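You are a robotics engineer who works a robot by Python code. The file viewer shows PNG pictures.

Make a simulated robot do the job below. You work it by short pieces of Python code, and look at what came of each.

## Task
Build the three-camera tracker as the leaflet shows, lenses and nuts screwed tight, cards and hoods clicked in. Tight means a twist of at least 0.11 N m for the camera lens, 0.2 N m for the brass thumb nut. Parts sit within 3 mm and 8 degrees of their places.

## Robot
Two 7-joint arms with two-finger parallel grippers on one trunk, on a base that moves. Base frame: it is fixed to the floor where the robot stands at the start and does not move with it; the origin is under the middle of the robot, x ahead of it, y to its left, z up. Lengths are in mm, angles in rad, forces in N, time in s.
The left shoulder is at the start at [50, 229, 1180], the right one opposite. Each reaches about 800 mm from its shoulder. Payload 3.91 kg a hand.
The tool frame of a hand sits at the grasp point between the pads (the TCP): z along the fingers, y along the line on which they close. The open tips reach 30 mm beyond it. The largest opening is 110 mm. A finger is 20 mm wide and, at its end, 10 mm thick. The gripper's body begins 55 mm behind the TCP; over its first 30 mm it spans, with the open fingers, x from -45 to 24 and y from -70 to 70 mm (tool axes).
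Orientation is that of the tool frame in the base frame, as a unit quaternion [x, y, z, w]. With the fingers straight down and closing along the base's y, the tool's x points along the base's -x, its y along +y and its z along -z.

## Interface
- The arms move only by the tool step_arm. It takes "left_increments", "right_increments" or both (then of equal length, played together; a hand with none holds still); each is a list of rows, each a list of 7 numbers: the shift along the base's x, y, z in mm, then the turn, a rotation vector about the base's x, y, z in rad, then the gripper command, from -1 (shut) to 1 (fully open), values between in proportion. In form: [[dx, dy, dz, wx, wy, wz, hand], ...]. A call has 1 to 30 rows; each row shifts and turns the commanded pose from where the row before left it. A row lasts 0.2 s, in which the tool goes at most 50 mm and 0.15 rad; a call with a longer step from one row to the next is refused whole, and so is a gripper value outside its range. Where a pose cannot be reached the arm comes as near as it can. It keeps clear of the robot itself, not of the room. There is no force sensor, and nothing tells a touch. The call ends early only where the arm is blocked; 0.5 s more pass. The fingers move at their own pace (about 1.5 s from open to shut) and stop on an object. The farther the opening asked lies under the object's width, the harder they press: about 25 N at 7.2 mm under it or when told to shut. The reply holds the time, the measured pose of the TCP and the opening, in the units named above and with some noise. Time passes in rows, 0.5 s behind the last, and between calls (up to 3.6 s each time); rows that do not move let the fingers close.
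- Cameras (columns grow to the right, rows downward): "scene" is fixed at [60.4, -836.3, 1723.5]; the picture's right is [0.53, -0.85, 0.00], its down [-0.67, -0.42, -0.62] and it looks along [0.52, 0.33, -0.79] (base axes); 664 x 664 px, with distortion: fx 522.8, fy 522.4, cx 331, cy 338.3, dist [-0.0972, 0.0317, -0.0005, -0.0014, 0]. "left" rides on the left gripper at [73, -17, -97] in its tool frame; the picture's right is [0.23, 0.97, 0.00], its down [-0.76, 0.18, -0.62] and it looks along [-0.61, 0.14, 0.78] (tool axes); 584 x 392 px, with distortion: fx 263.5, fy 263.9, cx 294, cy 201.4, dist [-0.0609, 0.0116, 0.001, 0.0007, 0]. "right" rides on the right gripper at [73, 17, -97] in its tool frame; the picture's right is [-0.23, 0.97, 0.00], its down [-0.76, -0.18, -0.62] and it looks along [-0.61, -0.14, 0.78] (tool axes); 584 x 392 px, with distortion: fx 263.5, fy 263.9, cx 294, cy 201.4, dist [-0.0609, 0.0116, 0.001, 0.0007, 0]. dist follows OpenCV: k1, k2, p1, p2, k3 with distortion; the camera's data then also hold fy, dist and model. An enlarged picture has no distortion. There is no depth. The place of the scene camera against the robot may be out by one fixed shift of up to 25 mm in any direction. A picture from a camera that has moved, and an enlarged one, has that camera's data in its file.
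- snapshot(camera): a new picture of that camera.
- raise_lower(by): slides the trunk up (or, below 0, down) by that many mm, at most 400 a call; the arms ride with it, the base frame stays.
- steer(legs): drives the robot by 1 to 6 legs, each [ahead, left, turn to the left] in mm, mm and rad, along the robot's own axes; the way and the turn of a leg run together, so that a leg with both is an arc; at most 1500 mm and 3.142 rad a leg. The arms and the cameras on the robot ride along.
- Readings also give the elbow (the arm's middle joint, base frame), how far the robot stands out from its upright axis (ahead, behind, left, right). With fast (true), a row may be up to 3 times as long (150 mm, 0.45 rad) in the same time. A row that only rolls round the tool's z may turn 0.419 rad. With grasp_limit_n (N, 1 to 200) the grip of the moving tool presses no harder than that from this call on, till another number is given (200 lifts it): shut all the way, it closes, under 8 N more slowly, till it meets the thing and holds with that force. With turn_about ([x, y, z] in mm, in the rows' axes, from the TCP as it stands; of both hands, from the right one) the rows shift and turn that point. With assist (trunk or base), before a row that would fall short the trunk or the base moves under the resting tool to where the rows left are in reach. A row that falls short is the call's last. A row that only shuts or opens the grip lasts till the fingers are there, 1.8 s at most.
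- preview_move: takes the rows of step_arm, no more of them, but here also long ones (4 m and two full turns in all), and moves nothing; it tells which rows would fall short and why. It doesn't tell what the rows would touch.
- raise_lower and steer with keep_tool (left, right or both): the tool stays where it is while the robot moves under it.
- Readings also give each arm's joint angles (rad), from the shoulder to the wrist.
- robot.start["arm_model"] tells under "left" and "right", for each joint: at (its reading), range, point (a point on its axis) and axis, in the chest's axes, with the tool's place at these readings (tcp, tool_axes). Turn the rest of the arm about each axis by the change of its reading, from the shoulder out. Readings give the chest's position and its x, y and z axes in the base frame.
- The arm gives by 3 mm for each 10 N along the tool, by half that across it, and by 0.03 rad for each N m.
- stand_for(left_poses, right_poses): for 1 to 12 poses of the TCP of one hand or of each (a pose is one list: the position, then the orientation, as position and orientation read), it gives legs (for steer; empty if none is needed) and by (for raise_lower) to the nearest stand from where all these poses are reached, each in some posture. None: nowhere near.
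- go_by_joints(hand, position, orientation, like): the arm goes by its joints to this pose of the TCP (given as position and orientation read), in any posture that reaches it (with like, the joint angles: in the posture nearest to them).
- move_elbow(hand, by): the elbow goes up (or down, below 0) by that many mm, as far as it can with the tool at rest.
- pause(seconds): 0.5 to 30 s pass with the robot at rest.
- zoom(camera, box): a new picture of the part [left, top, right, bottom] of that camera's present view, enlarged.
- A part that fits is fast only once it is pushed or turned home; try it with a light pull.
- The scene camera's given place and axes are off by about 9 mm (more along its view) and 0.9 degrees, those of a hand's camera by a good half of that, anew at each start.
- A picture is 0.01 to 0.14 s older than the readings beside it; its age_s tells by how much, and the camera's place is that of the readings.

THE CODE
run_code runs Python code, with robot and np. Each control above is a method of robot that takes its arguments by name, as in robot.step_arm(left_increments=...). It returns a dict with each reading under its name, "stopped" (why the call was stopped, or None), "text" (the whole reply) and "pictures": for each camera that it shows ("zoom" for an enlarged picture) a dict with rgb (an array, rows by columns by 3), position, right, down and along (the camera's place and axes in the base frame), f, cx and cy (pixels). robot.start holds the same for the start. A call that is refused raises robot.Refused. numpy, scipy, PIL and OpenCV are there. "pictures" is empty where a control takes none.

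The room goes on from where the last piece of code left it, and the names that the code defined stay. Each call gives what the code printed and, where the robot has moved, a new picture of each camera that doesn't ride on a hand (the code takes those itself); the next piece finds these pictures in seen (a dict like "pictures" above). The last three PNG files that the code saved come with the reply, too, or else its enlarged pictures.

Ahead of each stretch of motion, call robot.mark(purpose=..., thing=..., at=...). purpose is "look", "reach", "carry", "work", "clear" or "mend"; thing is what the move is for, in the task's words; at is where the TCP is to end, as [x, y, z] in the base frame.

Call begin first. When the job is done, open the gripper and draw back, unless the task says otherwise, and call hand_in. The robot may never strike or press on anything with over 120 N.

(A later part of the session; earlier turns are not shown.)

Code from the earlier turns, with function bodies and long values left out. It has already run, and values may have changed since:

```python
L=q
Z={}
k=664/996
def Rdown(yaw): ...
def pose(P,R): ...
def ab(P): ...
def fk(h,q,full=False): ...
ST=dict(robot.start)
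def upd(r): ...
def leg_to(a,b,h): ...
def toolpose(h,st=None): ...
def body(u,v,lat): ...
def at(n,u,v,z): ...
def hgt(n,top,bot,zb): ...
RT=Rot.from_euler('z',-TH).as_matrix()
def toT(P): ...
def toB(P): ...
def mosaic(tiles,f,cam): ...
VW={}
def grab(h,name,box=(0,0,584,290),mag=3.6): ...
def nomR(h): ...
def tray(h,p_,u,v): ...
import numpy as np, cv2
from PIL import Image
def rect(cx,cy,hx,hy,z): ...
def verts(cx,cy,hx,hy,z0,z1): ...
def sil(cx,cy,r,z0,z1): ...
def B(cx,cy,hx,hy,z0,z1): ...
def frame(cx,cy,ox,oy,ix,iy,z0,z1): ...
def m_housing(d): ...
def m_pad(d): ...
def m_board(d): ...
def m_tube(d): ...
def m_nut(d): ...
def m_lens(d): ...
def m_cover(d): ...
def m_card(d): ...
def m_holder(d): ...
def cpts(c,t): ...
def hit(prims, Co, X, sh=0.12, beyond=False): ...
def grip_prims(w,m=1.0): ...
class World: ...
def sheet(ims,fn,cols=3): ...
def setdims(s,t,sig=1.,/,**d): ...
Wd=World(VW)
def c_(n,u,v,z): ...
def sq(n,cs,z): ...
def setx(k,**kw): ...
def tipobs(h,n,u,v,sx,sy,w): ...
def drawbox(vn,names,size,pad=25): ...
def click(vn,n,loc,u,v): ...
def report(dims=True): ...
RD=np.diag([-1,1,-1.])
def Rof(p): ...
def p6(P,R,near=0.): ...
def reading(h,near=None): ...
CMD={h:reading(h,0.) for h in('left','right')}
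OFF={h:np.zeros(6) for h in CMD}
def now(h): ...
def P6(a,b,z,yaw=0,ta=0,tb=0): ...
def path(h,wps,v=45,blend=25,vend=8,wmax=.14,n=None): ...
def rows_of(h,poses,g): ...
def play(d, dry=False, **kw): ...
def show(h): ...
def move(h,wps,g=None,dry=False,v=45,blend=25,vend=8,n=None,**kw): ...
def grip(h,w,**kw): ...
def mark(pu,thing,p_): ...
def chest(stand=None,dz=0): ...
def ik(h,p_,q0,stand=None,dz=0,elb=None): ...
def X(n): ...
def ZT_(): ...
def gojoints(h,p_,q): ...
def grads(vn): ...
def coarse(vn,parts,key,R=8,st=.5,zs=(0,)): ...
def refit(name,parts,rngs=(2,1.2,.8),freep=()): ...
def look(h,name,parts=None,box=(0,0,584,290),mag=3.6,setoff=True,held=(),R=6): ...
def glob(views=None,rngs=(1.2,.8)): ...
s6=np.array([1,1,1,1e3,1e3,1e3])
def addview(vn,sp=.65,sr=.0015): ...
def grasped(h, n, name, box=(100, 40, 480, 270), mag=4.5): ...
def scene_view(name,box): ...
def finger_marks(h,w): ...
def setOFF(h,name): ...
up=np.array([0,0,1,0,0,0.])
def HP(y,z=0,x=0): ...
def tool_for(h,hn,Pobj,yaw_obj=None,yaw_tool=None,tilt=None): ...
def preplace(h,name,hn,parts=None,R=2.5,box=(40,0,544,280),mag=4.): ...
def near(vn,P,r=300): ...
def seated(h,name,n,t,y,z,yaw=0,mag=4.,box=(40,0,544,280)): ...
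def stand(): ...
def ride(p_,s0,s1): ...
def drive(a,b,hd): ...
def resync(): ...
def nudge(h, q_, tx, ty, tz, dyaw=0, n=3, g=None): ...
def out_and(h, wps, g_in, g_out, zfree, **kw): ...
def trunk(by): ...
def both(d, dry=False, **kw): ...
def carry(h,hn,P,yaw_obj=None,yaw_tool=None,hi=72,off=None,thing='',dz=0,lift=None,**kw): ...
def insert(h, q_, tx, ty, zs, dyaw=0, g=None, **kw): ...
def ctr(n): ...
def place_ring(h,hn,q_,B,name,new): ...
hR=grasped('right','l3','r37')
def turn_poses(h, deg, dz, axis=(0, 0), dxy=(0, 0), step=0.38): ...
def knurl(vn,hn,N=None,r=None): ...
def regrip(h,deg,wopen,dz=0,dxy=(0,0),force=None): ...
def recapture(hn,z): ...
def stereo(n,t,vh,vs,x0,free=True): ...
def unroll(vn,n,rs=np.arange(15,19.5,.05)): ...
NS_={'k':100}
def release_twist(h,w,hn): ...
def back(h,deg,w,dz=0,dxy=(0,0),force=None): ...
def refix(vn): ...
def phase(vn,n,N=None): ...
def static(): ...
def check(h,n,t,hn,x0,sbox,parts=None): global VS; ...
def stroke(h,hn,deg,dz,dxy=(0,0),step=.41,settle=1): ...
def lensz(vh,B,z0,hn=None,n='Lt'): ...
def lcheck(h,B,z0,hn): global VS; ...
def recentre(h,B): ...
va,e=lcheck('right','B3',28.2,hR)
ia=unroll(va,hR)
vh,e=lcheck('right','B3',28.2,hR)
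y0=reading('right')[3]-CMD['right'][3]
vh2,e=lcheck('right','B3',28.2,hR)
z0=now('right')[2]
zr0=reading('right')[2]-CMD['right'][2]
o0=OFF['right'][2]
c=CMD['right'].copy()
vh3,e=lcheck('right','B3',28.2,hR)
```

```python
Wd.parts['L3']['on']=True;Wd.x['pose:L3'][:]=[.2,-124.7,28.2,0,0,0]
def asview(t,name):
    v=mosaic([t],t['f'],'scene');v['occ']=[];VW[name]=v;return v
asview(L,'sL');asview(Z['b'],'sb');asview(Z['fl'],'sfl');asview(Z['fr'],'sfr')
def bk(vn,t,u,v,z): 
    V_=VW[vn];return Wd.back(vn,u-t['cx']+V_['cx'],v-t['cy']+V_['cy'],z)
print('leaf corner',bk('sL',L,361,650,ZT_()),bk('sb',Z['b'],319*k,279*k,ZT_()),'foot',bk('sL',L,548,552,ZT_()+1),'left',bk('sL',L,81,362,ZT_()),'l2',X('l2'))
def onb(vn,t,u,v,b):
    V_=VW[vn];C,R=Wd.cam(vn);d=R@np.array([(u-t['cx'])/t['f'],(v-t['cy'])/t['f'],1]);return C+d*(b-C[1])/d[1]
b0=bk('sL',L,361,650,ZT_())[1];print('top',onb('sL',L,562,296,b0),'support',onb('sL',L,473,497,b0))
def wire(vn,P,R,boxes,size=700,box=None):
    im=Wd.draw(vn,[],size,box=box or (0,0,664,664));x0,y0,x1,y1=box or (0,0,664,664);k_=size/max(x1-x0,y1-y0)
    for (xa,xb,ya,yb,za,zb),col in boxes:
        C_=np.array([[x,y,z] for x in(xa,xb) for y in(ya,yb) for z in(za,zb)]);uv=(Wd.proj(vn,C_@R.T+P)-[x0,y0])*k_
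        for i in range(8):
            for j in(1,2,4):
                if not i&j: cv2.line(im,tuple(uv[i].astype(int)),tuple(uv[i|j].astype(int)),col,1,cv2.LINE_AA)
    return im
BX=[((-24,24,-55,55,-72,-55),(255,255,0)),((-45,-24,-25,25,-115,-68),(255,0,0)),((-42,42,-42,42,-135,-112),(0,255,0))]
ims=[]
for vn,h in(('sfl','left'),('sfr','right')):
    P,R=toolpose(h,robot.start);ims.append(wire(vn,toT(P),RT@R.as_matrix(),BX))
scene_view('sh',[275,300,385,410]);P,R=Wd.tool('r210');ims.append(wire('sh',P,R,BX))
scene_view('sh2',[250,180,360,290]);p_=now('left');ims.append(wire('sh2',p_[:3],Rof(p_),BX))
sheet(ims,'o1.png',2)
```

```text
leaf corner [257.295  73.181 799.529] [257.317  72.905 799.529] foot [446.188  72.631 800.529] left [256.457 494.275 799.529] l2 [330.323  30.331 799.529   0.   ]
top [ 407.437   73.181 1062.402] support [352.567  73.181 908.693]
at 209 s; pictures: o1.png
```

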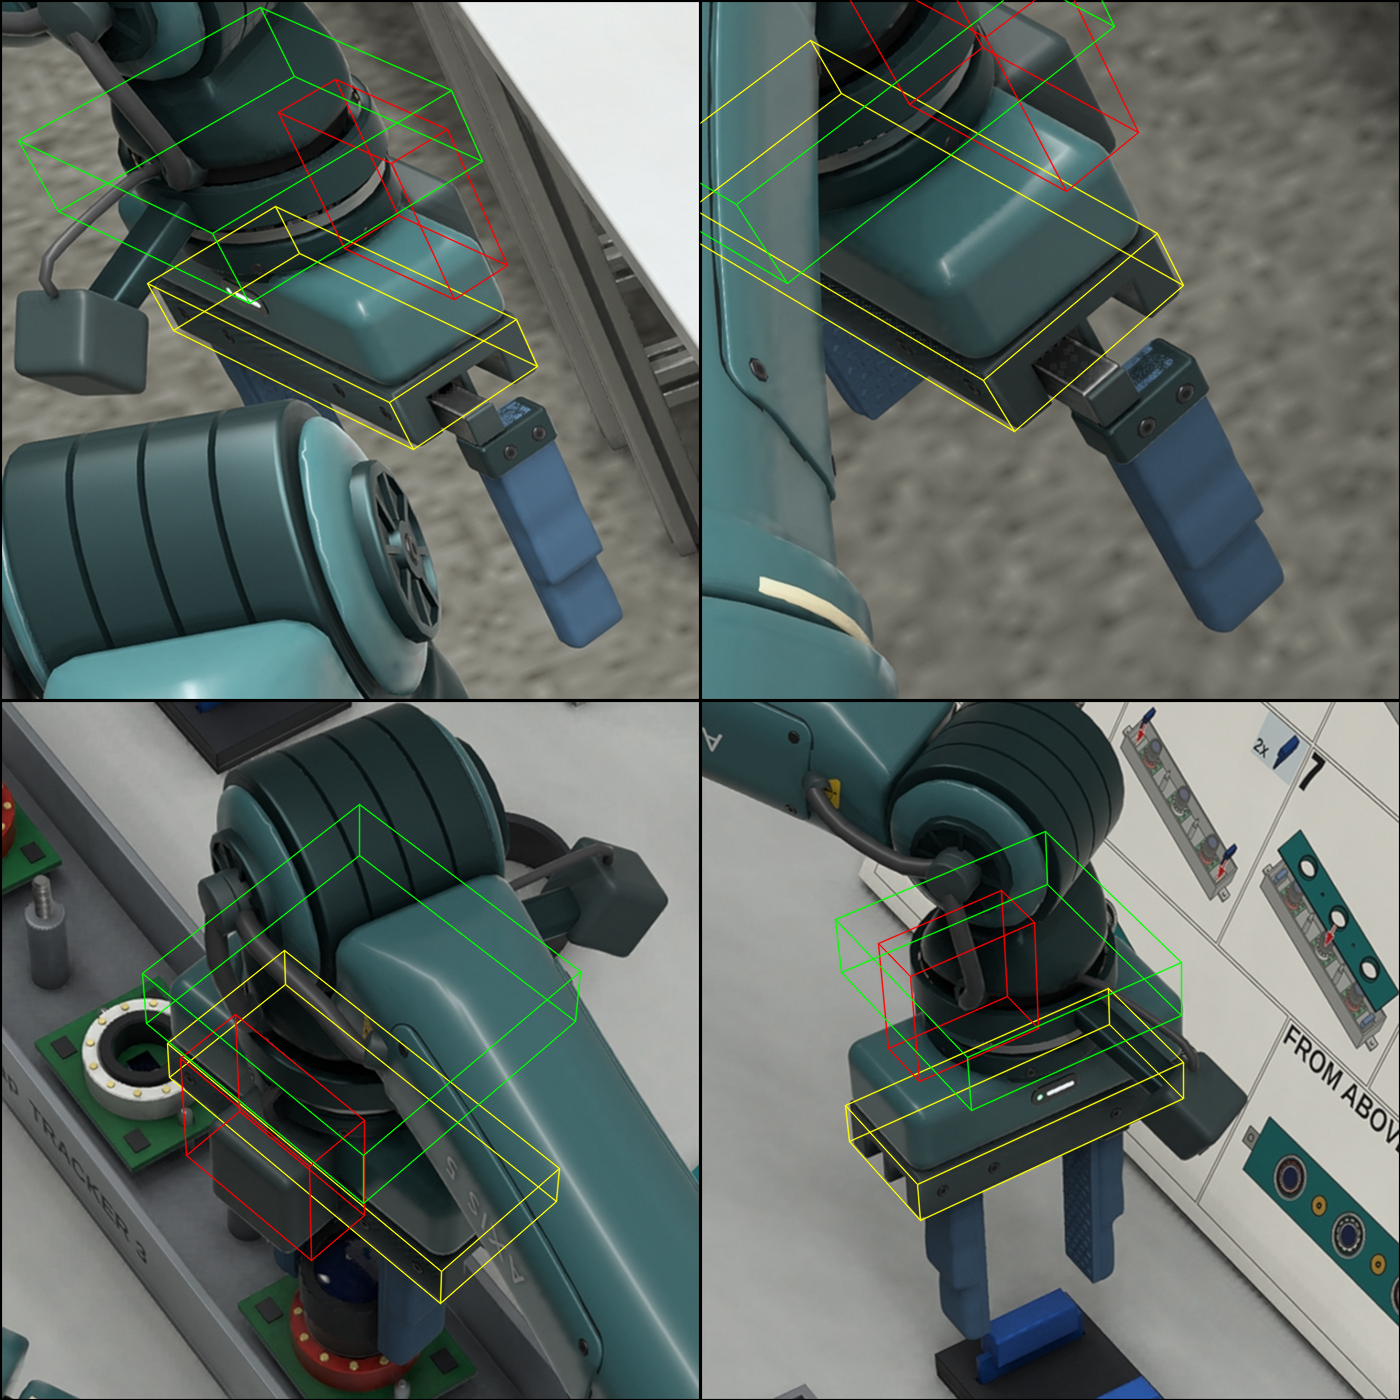

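```python
mark('clear','camera lens',now('right')+up*50)
play({'right':([CMD['right']+up*3.8],None)}) if False else None
c0=CMD['right'].copy();play({'right':([c0+up*4,c0+up*4],[0,44])})
OFF['right']=np.array([3.3,-2.0,-1.2,.010,0,0])
x=X('l2');TL=.14;gR=P6(x[0],x[1],0,-270,TL,0);tz=Rof(gR)[:,2]
gR[:3]=np.array([x[0],x[1],ZT_()+25.5])-tz*22.5
pre=gR.copy();pre[:3]-=tz*35
c=now('right');mark('reach','third camera lens',gR)
move('right',[c+up*45,P6(215,-55,ZT_()+112,-270,TL,0),np.r_[pre[:3]-tz*22+[-12,-8,0],pre[3:]],pre],g=46,blend=20,v=42,vend=6)
look('right','r211',static(),R=5)
scene_view('sh3',[345,205,455,315])
sheet([Wd.draw('r211',['l2'],700,pad=330,gain=1.3),VW['sh3']['rgb']],'o1.png')
```

```text
right t 209.8 now [  29.6 -115.7  877.6] -169.0 read-cmd [ 4.3 -1.9 -1.4 12.6  3.2  3.1] w 43.7 q [ 1.08  1.03 -1.24  2.4  -1.81  1.68  1.25] elb [ -23. -411. 1035.] chest z 1111.2
right t 214.2 now [330.3  22.3 882. ] -270.0 read-cmd [ 3.9 -1.5 -3.3  6.6  1.1 -3.9] w 46.3 q [ 1.34  0.21 -1.18  0.83 -1.86  1.57  2.27] elb [  90. -183. 1051.] chest z 1113.6
r211 true-cmd [ 3.55 -2.8  -3.22  7.91  5.43  0.99] view corr [-0.65  0.12 -0.45  2.53  2.63 -0.38] true-read [-0.36 -1.34  0.05  1.31  4.37  4.9 ]
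{'r211/h1': (95, 0.21), 'r211/h2': (59, 0.1), 'r211/h3': (198, 0.15), 'r211/l2': (159, 0.15), 'r211/ho': (93, 0.03)}
at 214 s; pictures: scene, o1.png
```

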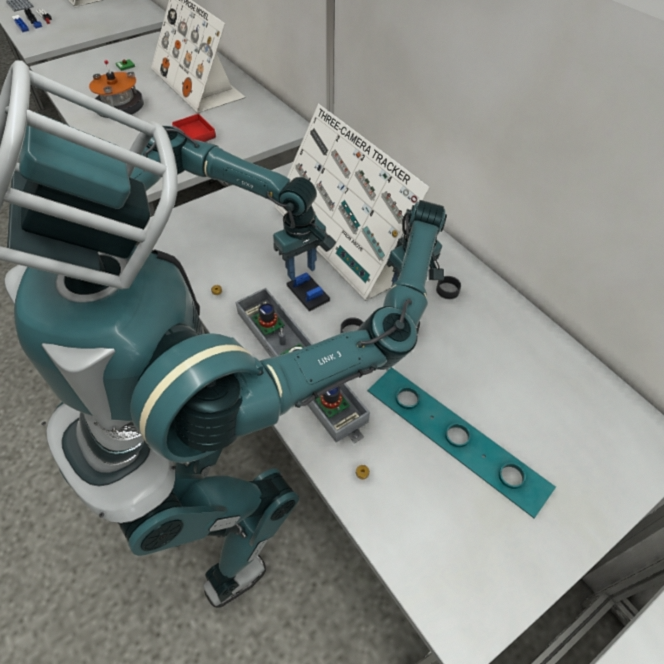

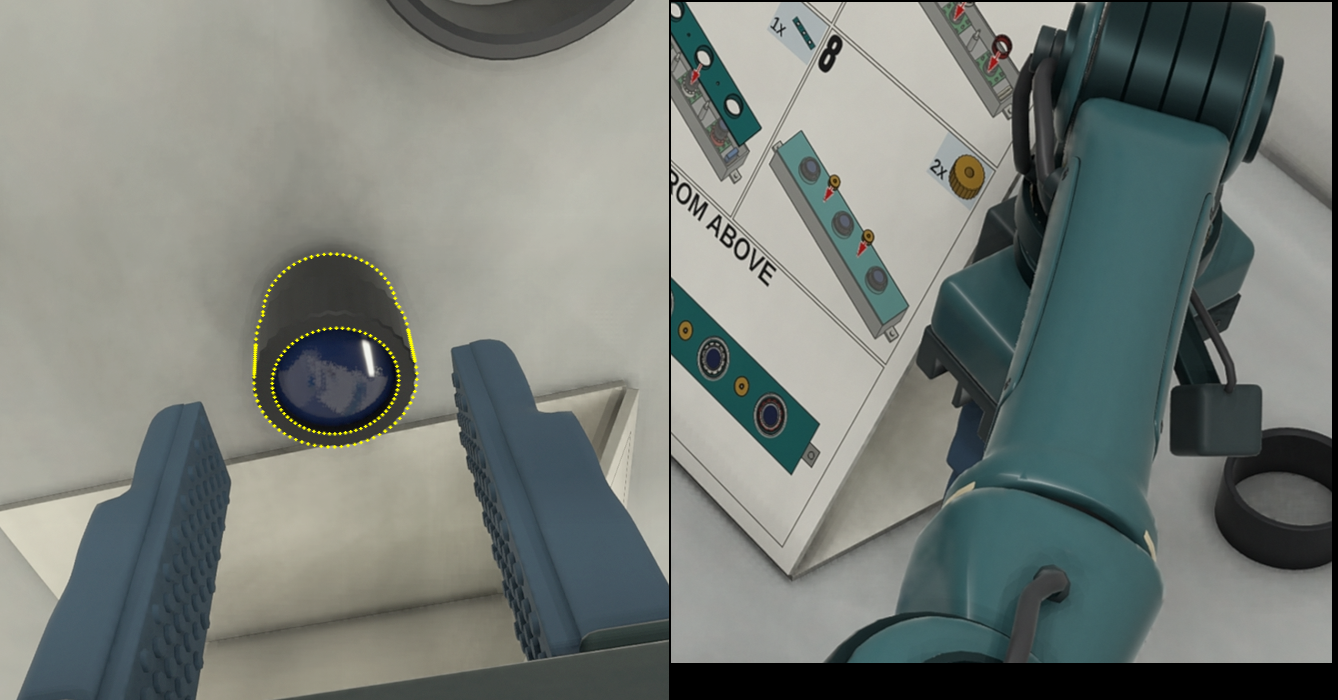

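```python
move('right',[gR],g=45,v=14,vend=4)
grip('right',0,grasp_limit_n=12)
assert 33<ST['right_gripper_width']<36.5
hR=grasped('right','l2','r212')
Wd.pr['pose:'+hR][1][:]=[.15,.15,.4,.003,.003,1e-5]
def upright(h,hn,P,yaw):
    e=Wd.x['pose:'+hn];t=-np.array([[np.cos(yaw),-np.sin(yaw)],[np.sin(yaw),np.cos(yaw)]])@e[3:5]
    return tool_for(h,hn,P,yaw_tool=yaw,tilt=t)
bx_,by_,bz_=ctr('B2');c=now('right');OFF['right']=np.array([3.5,-2.4,-1.6,.008,0,0])
ppR=upright('right',hR,HP(by_,36.5,bx_),np.radians(-130));print(ppR)
w1=c.copy();w1[:3]+=[-6,-12,42]
w2=upright('right',hR,[225,-20,ZT_()+58],np.radians(-265));w3=upright('right',hR,[125,-5,ZT_()+62],np.radians(-198));w4=ppR+up*26
mark('carry','camera lens into the middle mount',ppR-up*4)
move('right',[w1,w2,w3,w4,ppR],blend=14,v=36,vend=4)
q_=preplace('right','r213',hR,parts=static()+['B2'],R=4);print(ctr('B2'))
Image.fromarray(Wd.draw('r213',[hR,'B2','H'],700,box=near('r213',HP(0,40),450),gain=1.5)).save('o1.png')
```

```text
right t 215.4 now [330.3  27.2 847.3] -270.0 read-cmd [ 5.  -1.3 -2.3 13.4  3.2  0.1] w 45.2 q [ 1.3   0.17 -1.2   0.76 -1.87  1.5   2.24] elb [  83. -170. 1038.] chest z 1113.6
right t 216.7 now [330.3  27.2 847.3] -270.0 read-cmd [ 4.9 -1.2 -2.3 13.4  2.1 -1.6] w 35.1 q [ 1.3   0.17 -1.2   0.76 -1.87  1.5   2.24] elb [  83. -170. 1038.] chest z 1113.6
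r212 true-cmd [ 4.77 -1.96 -3.11 13.87  4.57  0.16] view corr [-0.96  0.5   0.09  1.38  0.18  0.07] true-read [-0.18 -0.73 -0.79  0.44  2.48  1.76]
{'r212/h1': (36, 0.04), 'r212/h2': (67, 0.1), 'r212/h3': (173, 0.13), 'r212/ho': (42, 0.02), 'r212/l2g': (138, 0.14)}
held l2h [ -4.545  -0.037 -47.726   0.697 144.564  -0.   ] moved by [1.272 0.077 0.    0.    0.    0.   ]
[ 30.155  10.58  883.911  -2.269  -0.11    0.093]
right t 222.3 now [ 30.2  10.6 883.9] -130.0 read-cmd [ 2.4 -0.9 -0.7 12.2 -1.1 -2. ] w 35.1 q [ 1.39  0.49 -1.53  2.1  -1.62  1.71  0.87] elb [  76. -269. 1064.] chest z 1111.2
r213 true-cmd [ 3.31 -2.22 -1.85 12.6  -1.65 -3.68] view corr [-0.21  1.12  0.44 -1.59 -0.31 -0.17] true-read [ 0.88 -1.35 -1.13  0.41 -0.52 -1.69]
{'r213/H': (435, 0.14), 'r213/cv': (54, 0.02), 'r213/B2': (162, 0.17)}
held change [-0.05  0.05 -0.09 -0.56  0.99  0.  ] {'r213/l2h': (133, 0.15)} | in housing frame [ 0.33  0.16 36.15] yaw -129.83 tilt [-0.1 -3.4]
(np.float64(0.30353688391467876), np.float64(0.044269630061203866), np.float64(17.056292609549192))
at 222 s; pictures: scene, o1.png
```

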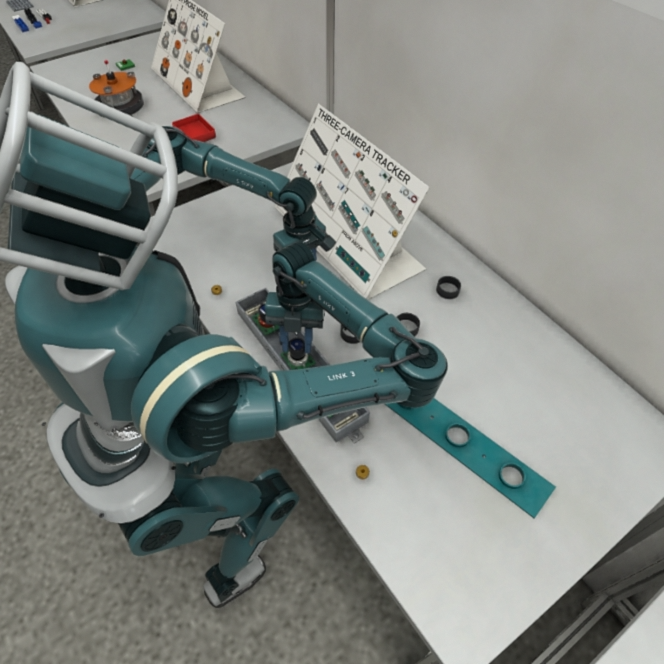

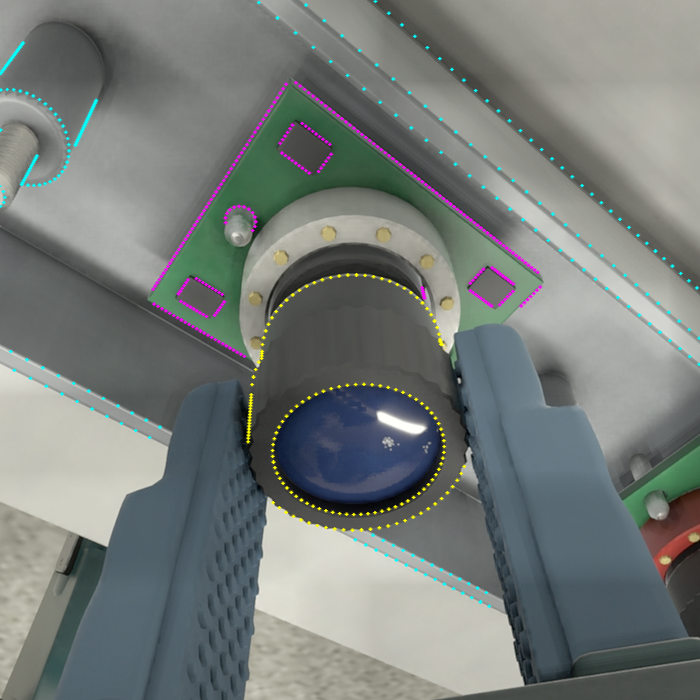

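```python
mark('work','camera lens, screw in',now('right')-up*8)
insert('right',q_,bx_,by_,[34.5,33,31.5,30.1])
q_=preplace('right','r214',hR,parts=static(),R=2)
assert q_[2]<32.3
OFF['right'][2]=-1.7
y0=now('right')[3];s=np.cumsum([.5]+[1]*13+[.5]);s/=s[-1]
ps=[upright('right',hR,HP(by_,30.1-.3*t,bx_),y0-np.radians(112)*t)-OFF['right'] for t in s]
print(ps[0]-CMD['right'])
t=play({'right':(ps,None)},True);assert 'short' not in t
play({'right':(ps,None)})
q_=preplace('right','r215',hR,parts=static(),R=2)
Image.fromarray(Wd.draw('r215',[hR,'H'],600,box=near('r215',HP(0,40),450),gain=1.5)).save('o1.png')
```

```text
right t 223.4 now [ 29.9  10.6 877.6] -129.7 read-cmd [ 3.7 -1.   0.8 12.2 -1.5 -4.8] w 35.1 q [ 1.38  0.49 -1.54  2.09 -1.63  1.7   0.87] elb [  79. -267. 1058.] chest z 1111.3
r214 true-cmd [ 3.4  -1.91 -0.39  9.37  0.71 -2.27] view corr [ 0.68 -0.31  0.26  0.73  1.26 -1.78] true-read [-0.26 -0.92 -1.24 -2.82  2.24  2.53]
{'r214/H': (414, 0.21), 'r214/cv': (44, 0.04)}
held change [ 0.02  0.03 -0.01 -0.05  0.08  0.  ] {'r214/l2h': (133, 0.14)} | in housing frame [ 0.35  0.42 31.54] yaw -130.02 tilt [ 2.  -2.3]
[ 0.195 -0.386 -0.152 -0.07   0.005  0.008]
preview 15 rows: every row is in reach
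right t 226.9 now [ 29.7   6.7 877.3] -241.9 read-cmd [ 4.1 -1.3 -1.1 15.2 -2.6  2.5] w 35.1 q [ 1.25  0.65 -1.42  2.22 -1.74  1.55  2.74] elb [  51. -315. 1035.] chest z 1115.1
r215 true-cmd [ 3.31 -1.73 -0.79 12.82 -2.27  2.43] view corr [-0.09  1.03  0.3   0.13  2.76 -0.48] true-read [-0.75 -0.47  0.32 -2.35  0.35 -0.11]
{'r215/H': (263, 0.07), 'r215/h1': (90, 0.04), 'r215/ho': (144, 0.04), 'r215/c1': (16, 0.08), 'r215/c2': (62, 0.08)}
held change [-0.03 -0.1   0.11  1.18 -0.28  0.  ] {'r215/l2h': (134, 0.13)} | in housing frame [ 0.22  0.13 30.81] yaw 118.19 tilt [-2.3  3.2]
at 227 s; pictures: scene, o1.png
```

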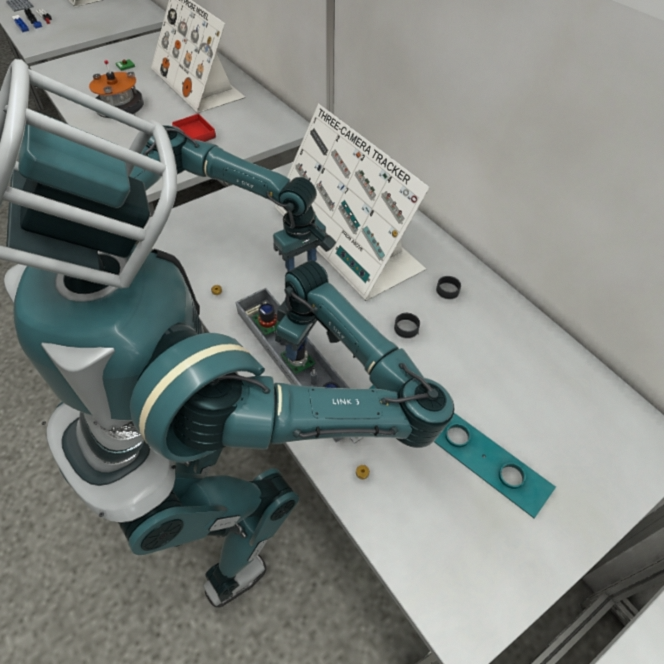

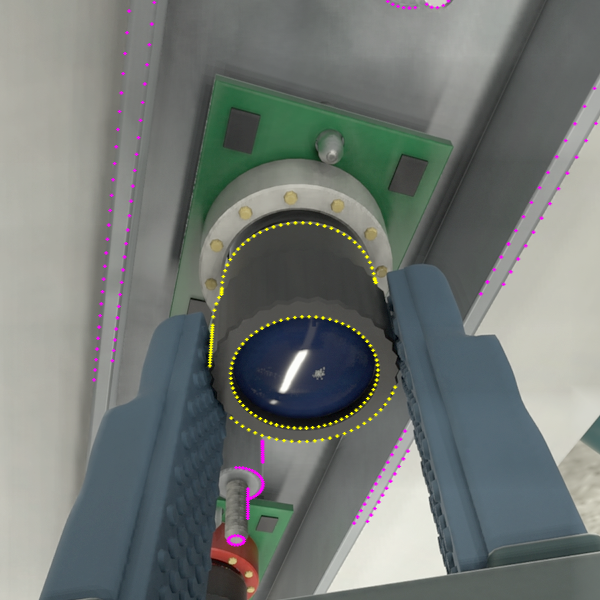

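```python
OFF['right'][2]=-1.5
c=CMD['right'].copy();tg=np.r_[HP(0.05,30.9+47.3,.2),now('right')[3]+np.radians(8),0,0]-OFF['right']
ps=[c,c+(tg-c)*.5,tg];CMD['right']=tg.copy();ps+=turn_poses('right',317,0,step=.41);CMD['right']=c;ps+=[ps[-1]];g=[44]*(len(ps)-1)+[0]
t=play({'right':(ps,g)},True);assert 'short' not in t
play({'right':(ps,g)})
Wd.x['pose:'+hR][:]=[0,0,-47.3,0,0,0]
vh,e=lcheck('right','B2',30.8,hR);ims=[unroll(vh,hR)]
def cycle(h,B,hn,z,deg=332,dz=1.1,force=None):
    stroke(h,hn,deg,dz,settle=0);vh,e=lcheck(h,B,z,hn);ims.append(unroll(vh,hn))
cycle('right','B2',hR,29.9)
regrip('right',332,43,dz=.2,dxy=recentre('right','B2')*.5);vh,e=lcheck('right','B2',29.9,hR);ims.append(unroll(vh,hR))
cycle('right','B2',hR,29.)
regrip('right',332,43,dz=.2,dxy=recentre('right','B2')*.5,force=16);vh,e=lcheck('right','B2',29.,hR);ims.append(unroll(vh,hR))
cycle('right','B2',hR,28.2)
sheet(ims,'o1.png',1)
```

```text
preview 19 rows: every row is in reach
right t 232.3 now [ 28.5   8.8 877.7] 83.3 read-cmd [ 2.7 -1.5 -1.1 11.3  4.   2. ] w 34.6 q [ 1.55  0.56 -1.73  2.2  -1.69  1.44 -2.79] elb [  75. -289. 1106.] chest z 1117.1
r211 true-cmd [ 3.81 -1.72 -2.09  9.03  3.47  0.38] view corr [-0.25  0.47  0.31  0.69  1.64  0.92] true-read [ 1.15 -0.23 -0.97 -2.29 -0.52 -1.64]
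{'r211/H': (266, 0.07), 'r211/h1': (197, 0.14)}
r211 board [ 0.34 -0.05] 0 lens z 30.98 in grip [ -0.34   0.23 -46.63] phase [(32, 4.6, 24), (32, -4.3, 9)]
preview 16 rows: every row is in reach
right t 235.9 now [ 28.8   8.9 876. ] -248.9 read-cmd [ 3.  -2.  -2.1 12.7  4.  -6. ] w 34.6 q [ 1.29  0.56 -1.47  2.21 -1.8   1.67  2.96] elb [  65. -290. 1042.] chest z 1115.6
r212 true-cmd [ 3.12 -1.67 -2.04 15.12  0.85 -4.52] view corr [-0.33  0.49  1.25 -0.16 -0.31  3.05] true-read [ 0.09  0.38  0.08  2.42 -3.16  1.47]
{'r212/H': (264, 0.05), 'r212/h1': (142, 0.08), 'r212/ho': (92, 0.04), 'r212/c2': (23, 0.04)}
r212 board [-0.09 -0.16] -14 lens z 30.77 in grip [ -0.36   0.22 -45.79] phase [(32, 4.9, 27), (32, -5.0, 19)]
preview 18 rows: every row is in reach
right t 240.9 now [ 28.2   8.9 876.3] 83.4 read-cmd [ 2.8 -0.9 -1.4  8.6  2.4  3.2] w 34.7 q [ 1.54  0.56 -1.73  2.2  -1.69  1.44 -2.8 ] elb [  75. -289. 1108.] chest z 1116.7
r213 true-cmd [ 4.05 -1.69 -1.77 10.51  1.97  4.26] view corr [ 0.76  1.19  0.26 -0.69  0.82 -0.22] true-read [ 1.23 -0.79 -0.34  1.92 -0.42  1.05]
{'r213/H': (260, 0.07), 'r213/h1': (196, 0.14)}
r213 board [ 0.35 -0.2 ] 0 lens z 30.07 in grip [ -0.42   0.16 -46.96] phase [(32, 0.0, 24), (32, 2.3, 8)]
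preview 16 rows: every row is in reach
right t 244.6 now [ 28.9   8.9 875.5] -248.9 read-cmd [ 2.2 -2.1 -2.7  9.9  2.9 -3.4] w 34.5 q [ 1.28  0.56 -1.46  2.21 -1.79  1.68  2.96] elb [  66. -288. 1037.] chest z 1111.5
r214 true-cmd [ 3.21 -2.08 -1.79 10.73  2.45 -2.49] view corr [ 0.    0.63  0.1   0.33 -0.33  2.16] true-read [ 0.99  0.    0.94  0.86 -0.48  0.89]
{'r214/H': (260, 0.04), 'r214/h1': (141, 0.08), 'r214/ho': (91, 0.03), 'r214/c2': (20, 0.05)}
r214 board [-0.08 -0.56] -7 lens z 29.03 in grip [ -0.41   0.1  -46.88] phase [(32, 1.0, 26), (32, 1.4, 7)]
preview 18 rows: every row is in reach
right t 249.3 now [ 28.2   8.6 875.6] 83.2 read-cmd [ 3.1 -1.8 -2.9 11.3  0.8  4.4] w 34.8 q [ 1.56  0.55 -1.74  2.2  -1.68  1.43 -2.8 ] elb [  76. -286. 1106.] chest z 1113.4
r215 true-cmd [ 3.1  -2.07 -3.48 11.86 -0.9   4.07] view corr [ 0.48 -0.11 -0.8   0.89  2.94  0.97] true-read [-0.02 -0.3  -0.55  0.55 -1.67 -0.33]
{'r215/H': (250, 0.06), 'r215/h1': (196, 0.13)}
r215 board [-0.31 -0.36] 2 lens z 29.01 in grip [ -0.19  -0.12 -45.41] phase [(32, -3.8, 25), (32, -4.9, 15)]
preview 16 rows: every row is in reach
right t 253.1 now [ 28.    8.6 872.8] -248.8 read-cmd [ 3.6 -1.4 -2.8 15.5  1.1 -2.6] w 34.7 q [ 1.28  0.56 -1.47  2.21 -1.8   1.67  2.96] elb [  67. -289. 1041.] chest z 1113.8
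r216 true-cmd [ 3.36 -2.16 -3.19 15.89  0.25 -2.65] view corr [ 0.04 -0.28  1.    1.9   0.31  1.2 ] true-read [-0.26 -0.75 -0.36  0.36 -0.84 -0.04]
{'r216/H': (251, 0.04), 'r216/h1': (132, 0.07), 'r216/ho': (89, 0.03), 'r216/c2': (17, 0.04)}
r216 board [-0.08 -0.14] -17 lens z 28.15 in grip [  0.16   0.07 -45.46] phase [(32, -3.3, 26), (32, -3.4, 15)]
at 253 s; pictures: scene, o1.png
```

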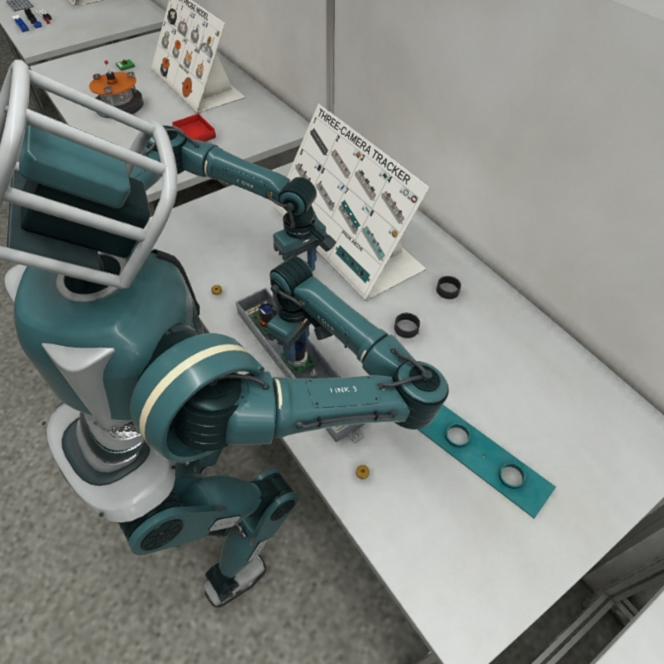

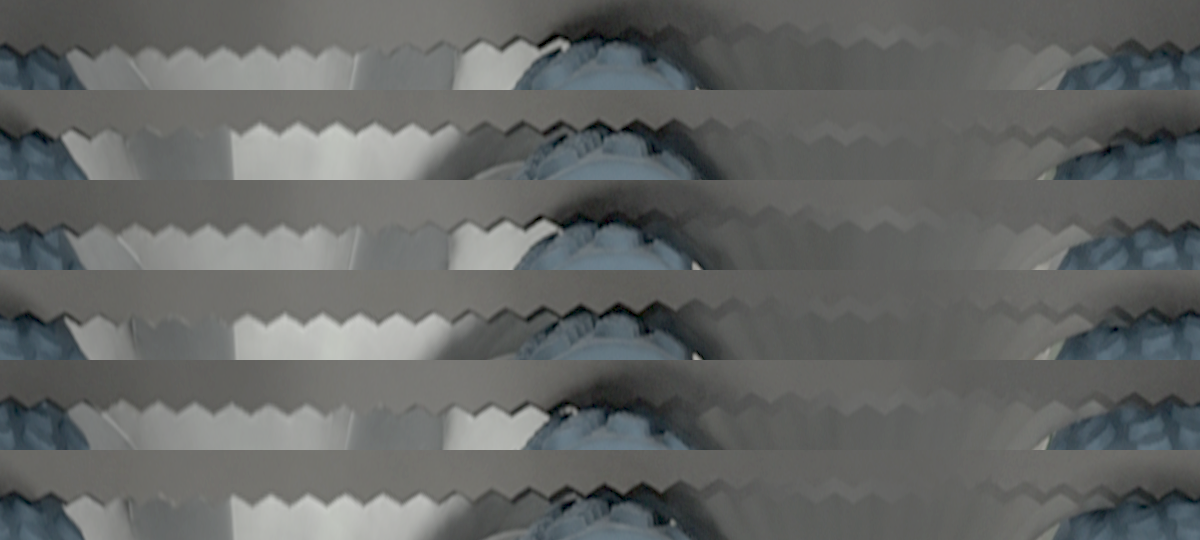

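```python
for k_ in [k_ for k_ in Wd.blocks if k_[0] in('r211','r212','r213','r214','r215','r216')]: del Wd.blocks[k_]
NS_['k']=300
regrip('right',282,43,dz=1.0,dxy=recentre('right','B2')*.5);vh,e=lcheck('right','B2',28.2,hR);ims=[unroll(vh,hR)]
cycle('right','B2',hR,28.1,deg=95.6,dz=.2)
stroke('right',hR,28.1,0,step=.2,settle=0);vh,e=lcheck('right','B2',28.1,hR);ims.append(unroll(vh,hR))
sheet(ims,'o1.png',1)
```

```text
preview 16 rows: every row is in reach
right t 257.7 now [ 28.3   8.6 874.1] 33.5 read-cmd [ 2.2 -2.1 -3.6 11.8 -0.8 -2.7] w 34.2 q [ 1.54  0.55 -1.72  2.21 -1.7   1.45 -1.92] elb [  73. -284. 1104.] chest z 1113.4
r301 true-cmd [ 2.57 -1.82 -3.45 12.14  0.01 -2.61] view corr [-0.34  0.17 -0.48  0.8  -0.07  2.5 ] true-read [0.38 0.24 0.18 0.34 0.82 0.1 ]
{'r301/H': (547, 0.17), 'r301/cv': (119, 0.02)}
r301 board [-0.28  0.3 ] -6 lens z 28.12 in grip [  0.39  -0.12 -46.23] phase [(32, -2.5, 27), (32, -3.3, 9)]
preview 6 rows: every row is in reach
right t 259.5 now [ 27.8   9.5 873.7] -62.4 read-cmd [ 2.3 -2.5 -3.4 18.4 -4.4 -0.6] w 34.9 q [ 1.47  0.56 -1.65  2.2  -1.72  1.52 -0.27] elb [  74. -288. 1082.] chest z 1113.1
r302 true-cmd [ 2.89 -1.66 -3.11 18.27 -1.05  2.18] view corr [-0.07 -0.36 -0.13  0.24 -0.    0.71] true-read [ 0.62  0.83  0.32 -0.13  3.39  2.76]
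{'r302/H': (239, 0.08), 'r302/h1': (143, 0.14)}
r302 board [0.   0.16] -20 lens z 28.16 in grip [  0.7   -0.05 -46.34] phase [(32, 1.6, 26), (32, 1.1, 12)]
preview 4 rows: every row is in reach
right t 260.6 now [ 28.4   9.7 874. ] -90.1 read-cmd [ 3.7 -1.  -3.2 18.  -3.3  2.2] w 34.9 q [ 1.44  0.55 -1.62  2.2  -1.72  1.54  0.22] elb [  73. -286. 1077.] chest z 1113.1
r303 true-cmd [ 2.98 -1.18 -2.95 21.24  0.12  5.09] view corr [ 0.25  0.15  0.73  2.24 -0.64  2.39] true-read [-0.68 -0.16  0.28  3.25  3.47  2.9 ]
{'r303/H': (239, 0.05), 'r303/h1': (96, 0.06)}
r303 board [-0.03  0.27] -18 lens z 28.13 in grip [  1.13  -0.   -46.52] phase [(32, -4.1, 28), (32, 4.1, 6)]
at 261 s; pictures: scene, o1.png
```

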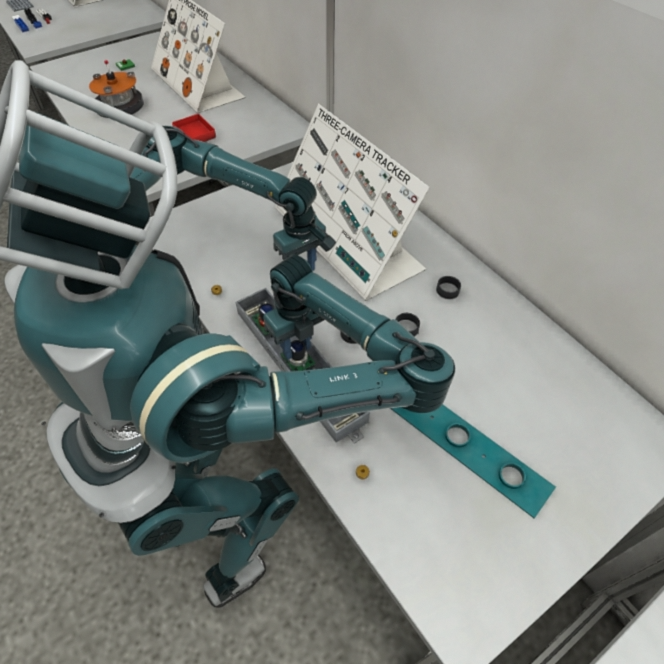

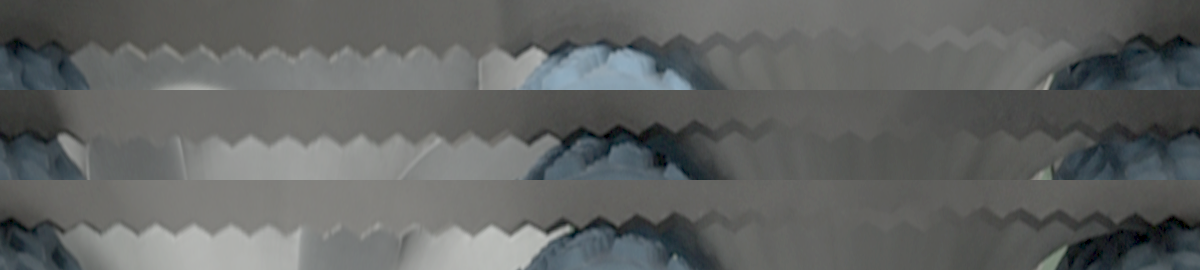

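```python
Wd.parts['L2']=dict(t='lens',frame='H',on=True);Wd.add('pose:L2',[0,.1,28.15,0,0,0],[.4,.4,.3,.002,.002,1e-5])
for n in('L1','L3'): Wd.pr['pose:'+n][0][:]=Wd.x['pose:'+n]
Wd.x['pose:L1'][:]=[.15,124.9,28.1,0,0,0]
look('left','l304',static(),R=3)
cv_=[k_ for k_ in Wd.blocks if k_[1] in('c1','c2','ho')]
for rng in(1.,.6):
    for k_ in cv_: Wd.measure(*k_,rng,occ=['H','ho','c1','c2'])
    Wd.solve(free=['dim:card','dim:holder','pose:c1','pose:c2','pose:ho','view:l304'],it=2,cs=rng)
setOFF('left','l304');print({k_:round(float(v),2) for k_,v in Wd.D('card').items()},Wd.D('holder'),X('c1'),X('c2'))
Image.fromarray(Wd.draw('l304',['c1','c2','ho'],1100,gain=1.6,pad=60)).save('o1.png')
```

```text
l304 true-cmd [-3.46 -0.74 -0.86  3.71  1.78  6.25] view corr [-0.08  1.68 -0.92  1.19  0.64 -0.34] true-read [-1.05 -1.24 -0.68 -0.04 -3.7  -2.12]
{'l304/H': (356, 0.07), 'l304/n1': (13, 0.18), 'l304/ho': (166, 0.05), 'l304/c1': (66, 0.03), 'l304/c2': (111, 0.04)}
l304 true-cmd [-3.47 -0.74 -0.87  3.61  1.88  6.13] view corr [-0.09  1.68 -0.93  1.3   0.52 -0.44] true-read [-1.05 -1.24 -0.69 -0.14 -3.59 -2.24]
{'gl': 17.98, 'gw': 6.02, 'h': 33.65, 'z1': 21.2, 'bl': 22.99, 'bw': 1.54, 'z2': 23.68, 'z0': 10.0} {'W': np.float64(29.8769651262448), 'L': np.float64(49.85698039561757), 'h': np.float64(11.651019100911338)} [157.791 196.76  799.529   0.003] [157.868 140.848 799.529   0.003]
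at 261 s; pictures: o1.png
```

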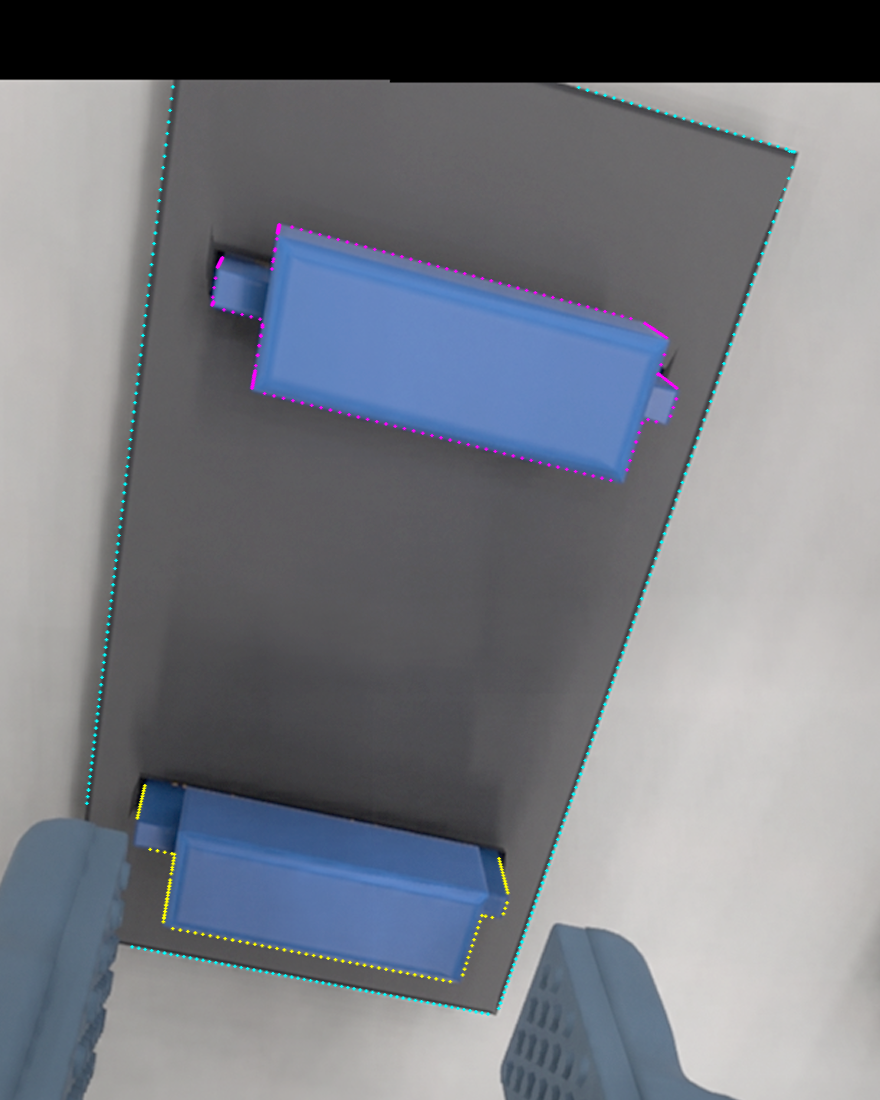

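```python
setx('card',z0=3.7)
for k_ in [k_ for k_ in Wd.blocks if k_[1] in('c1','c2')]: Wd.measure(*k_,.6,occ=['H','ho','c1','c2'])
mark('clear','camera lens',now('right')+up*50)
grip('right',44)
x=X('c1');gL=P6(x[0],x[1],ZT_()+53.9,90+np.degrees(x[3]));c=now('right')
mark('reach','first card',gL)
both({'right':([c+up*42,P6(110,-45,ZT_()+122,-90)],44,dict(blend=14,v=30,vend=10)),'left':([gL],42,dict(v=8,vend=3))})
grip('left',0,grasp_limit_n=6)
hL=grasped('left','c1','l305')
Image.fromarray(Wd.draw('l305',['c1g'],700,gain=1.6,pad=100)).save('o1.png')
```

```text
right t 261.1 now [ 28.5  10.2 874.2] -89.9 read-cmd [ 3.9 -0.6 -1.9 10.8 -3.3  2.2] w 43.8 q [ 1.44  0.56 -1.62  2.19 -1.72  1.54  0.22] elb [  71. -286. 1077.] chest z 1113.1
preview 7 rows: every row is in reach
right t 262.9 now [110.  -45.  921.5] -90.0 read-cmd [ 2.  -2.  -2.3 11.8 -3.3  2.2] w 43.8 q [ 1.54  0.75 -1.54  2.05 -1.58  1.6  -0.13] elb [  50. -339. 1105.] chest z 1112.3
left t 262.9 now [157.8 196.8 853.4] 90.1 read-cmd [-3.7  0.8 -0.7  6.   3.3  5. ] w 41.5 q [ 1.53  0.47 -1.73  1.62 -1.61  1.4  -0.55] elb [ -15.  440. 1098.] chest z 1112.3
left t 263.8 now [157.8 196.8 853.4] 90.1 read-cmd [-3.7  0.9 -0.6  8.8  3.3  5. ] w 35.6 q [ 1.53  0.47 -1.73  1.62 -1.61  1.4  -0.55] elb [ -15.  440. 1098.] chest z 1112.3
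l305 true-cmd [-3.56 -0.33 -0.61 10.01  3.72  6.73] view corr [ 0.38 -0.78 -0.68  1.65 -0.15  1.77] true-read [ 0.14 -1.19 -0.01  1.23  0.46  1.69]
{'l305/H': (330, 0.26), 'l305/ho': (103, 0.03), 'l305/c2': (109, 0.04), 'l305/B1': (61, 0.16), 'l305/R1': (42, 0.15), 'l305/L1': (37, 0.04), 'l305/c1g': (22, 0.0)}
held c1h [    0.942    -0.464   -54.162    -6.696     3.779 -1576.643] moved by [-0.005  1.561  0.     0.     0.     0.561]
at 264 s; pictures: scene, o1.png
```

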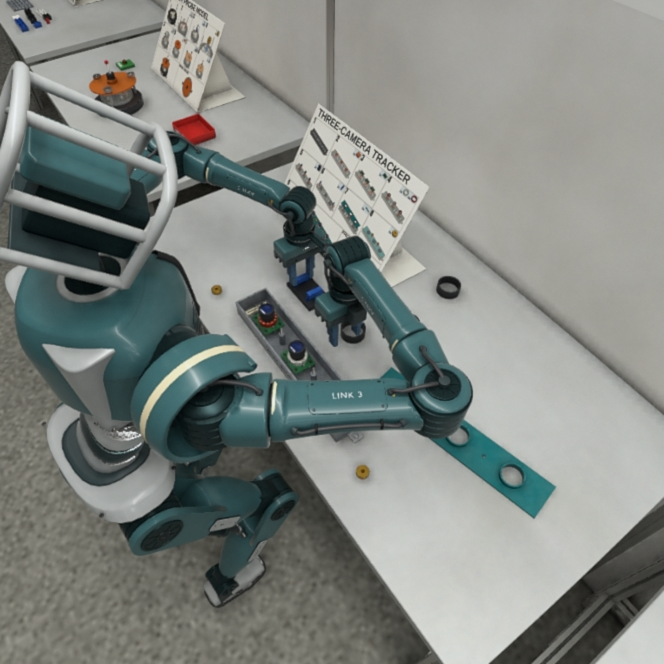

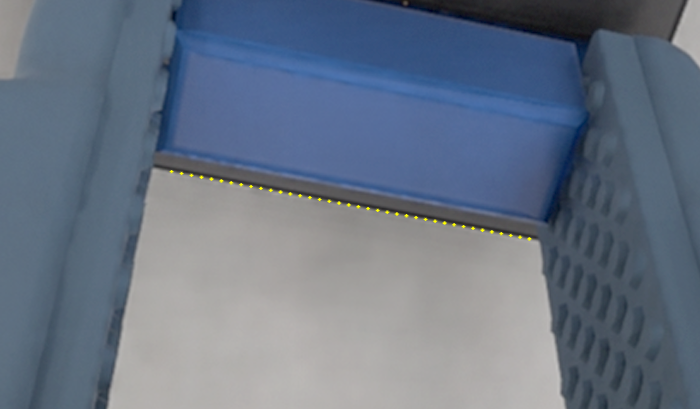

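```python
def rehold(vn,n,hn,sig):
    P,R=Wd.tool(vn);Rf=R@RD;Pp,Rp=Wd.ppose(n);q_=p6(Rf.T@(Pp-P),Rf.T@Rp@RD);Wd.add('pose:'+hn,[*q_[:3],q_[4],q_[5],q_[3]],sig);print(Wd.x['pose:'+hn]*s6)
Wd.blocks.pop(('l305','c1g'));refix('l305');setOFF('left','l305')
rehold('l305','c1',hL,[.3,.3,.3,.006,.012,.01]);Wd.x['pose:'+hL][1]=Wd.pr['pose:'+hL][0][1]=-.1
bs=Wd.D('housing')['bs'];yH=X('H')[3];c=now('left');OFF['left'][:3]=[-3.6,-.4,-.8]
pp=tool_for('left',hL,HP(bs,16.5-3.7),yH,tilt=[0,0]);print(pp)
mark('carry','first card into the left socket',pp-up*11)
move('left',[c+up*50,pp+up*40,pp],blend=12,v=26,vend=4)
q_=preplace('left','l306',hL,parts=static(),R=3)
Image.fromarray(Wd.draw('l306',[hL,'H'],900,box=near('l306',HP(bs,22),300),gain=1.6)).save('o1.png')
```

```text
l305 [np.int64(478), np.int64(478), np.int64(478)] t-c [-3.4 -0.3 -0.6  7.4  3.5  6.5] t-read [ 0.2 -1.2 -0.  -1.3  0.2  1.5] z 853.67 q7 -0.55 w 35.6
l305 true-cmd [-3.45 -0.31 -0.63  7.43  3.51  6.51] view corr [ 0.49 -0.77 -0.7   1.43 -0.36 -0.81] true-read [ 0.25 -1.18 -0.03 -1.35  0.25  1.47]
[   -0.617    -0.332   -54.141    -6.488     3.553 -1574.623]
[ 27.852 187.115 866.47    1.576   0.      0.   ]
left t 266.6 now [ 27.9 187.1 866.5] 90.3 read-cmd [-3.7  2.1 -0.3  9.6  3.3  5. ] w 35.5 q [ 1.56  0.63 -1.75  2.15 -1.68  1.42 -0.17] elb [ -39.  477. 1104.] chest z 1112.5
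l306 true-cmd [-3.43  0.12 -0.66  7.73  3.53  6.45] view corr [-0.23  0.79  0.14  0.11 -0.6   0.22] true-read [ 0.3  -2.   -0.39 -1.87  0.27  1.42]
{'l306/H': (224, 0.08), 'l306/ho': (107, 0.02), 'l306/c2': (28, 0.01)}
held change [  0.34  -0.     0.08   0.21 -14.75  -2.34] {'l306/c1h': (47, 0.03)} | in housing frame [ -0.18 178.79  13.02] yaw -0.12 tilt [14.8  0.2]
at 267 s; pictures: scene, o1.png
```

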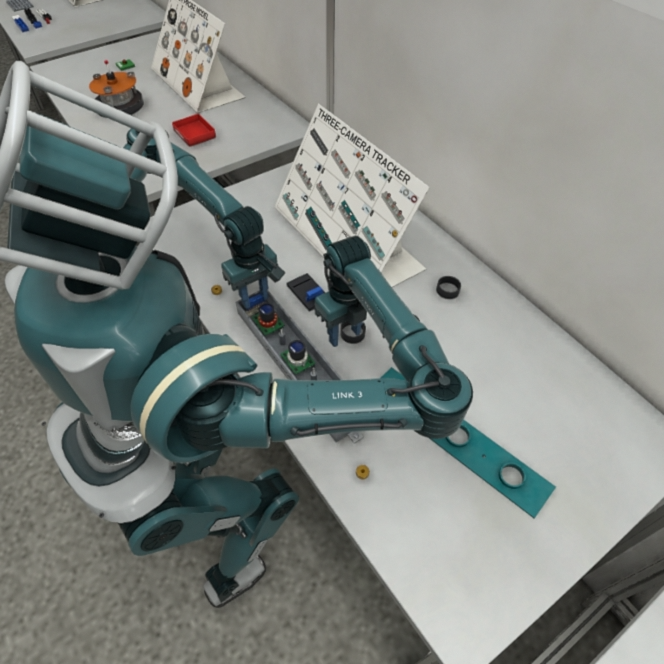

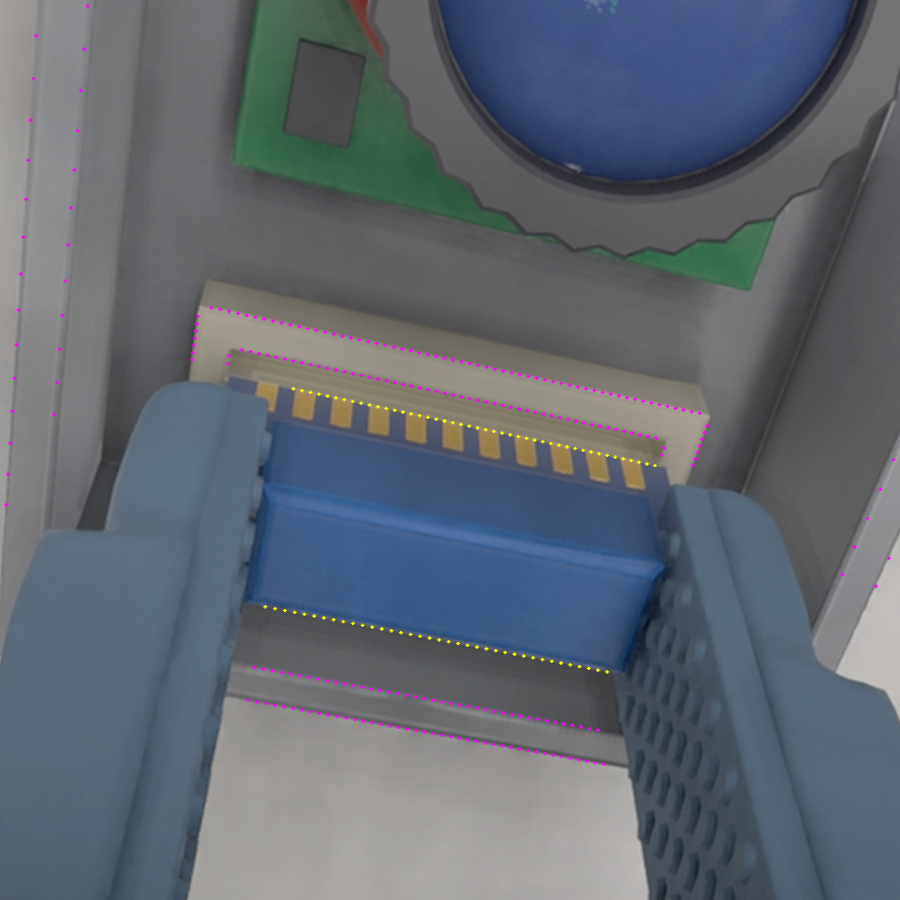

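```python
q2=q_.copy();q2[1]=178.55
insert('left',q2,0,bs,[11.8,10.3,8.8,7.2],0)
q_=preplace('left','l307',hL,parts=static(),R=2)
Image.fromarray(Wd.draw('l307',[hL,'H'],800,box=near('l307',HP(bs,20),300),gain=1.6)).save('o1.png')
```

```text
left t 267.7 now [ 28.2 186.8 860.8] 90.3 read-cmd [-4.1  1.4  0.4  9.6  3.3  5. ] w 35.7 q [ 1.55  0.62 -1.76  2.15 -1.7   1.42 -0.17] elb [ -37.  474. 1103.] chest z 1112.5
l307 true-cmd [-3.52  0.28  0.54  7.79  3.6   6.04] view corr [-0.21 -0.47  0.48 -0.68  0.38 -0.21] true-read [ 0.61 -1.14  0.19 -1.81  0.34  1.01]
{'l307/H': (195, 0.04), 'l307/ho': (103, 0.02), 'l307/c2': (26, 0.01)}
held change [-0.38  0.   -0.11  0.3  12.82  0.08] {'l307/c1h': (23, 0.03)} | in housing frame [ -0.06 177.76   8.29] yaw -0.11 tilt [2.  0.1]
at 268 s; pictures: scene, o1.png
```

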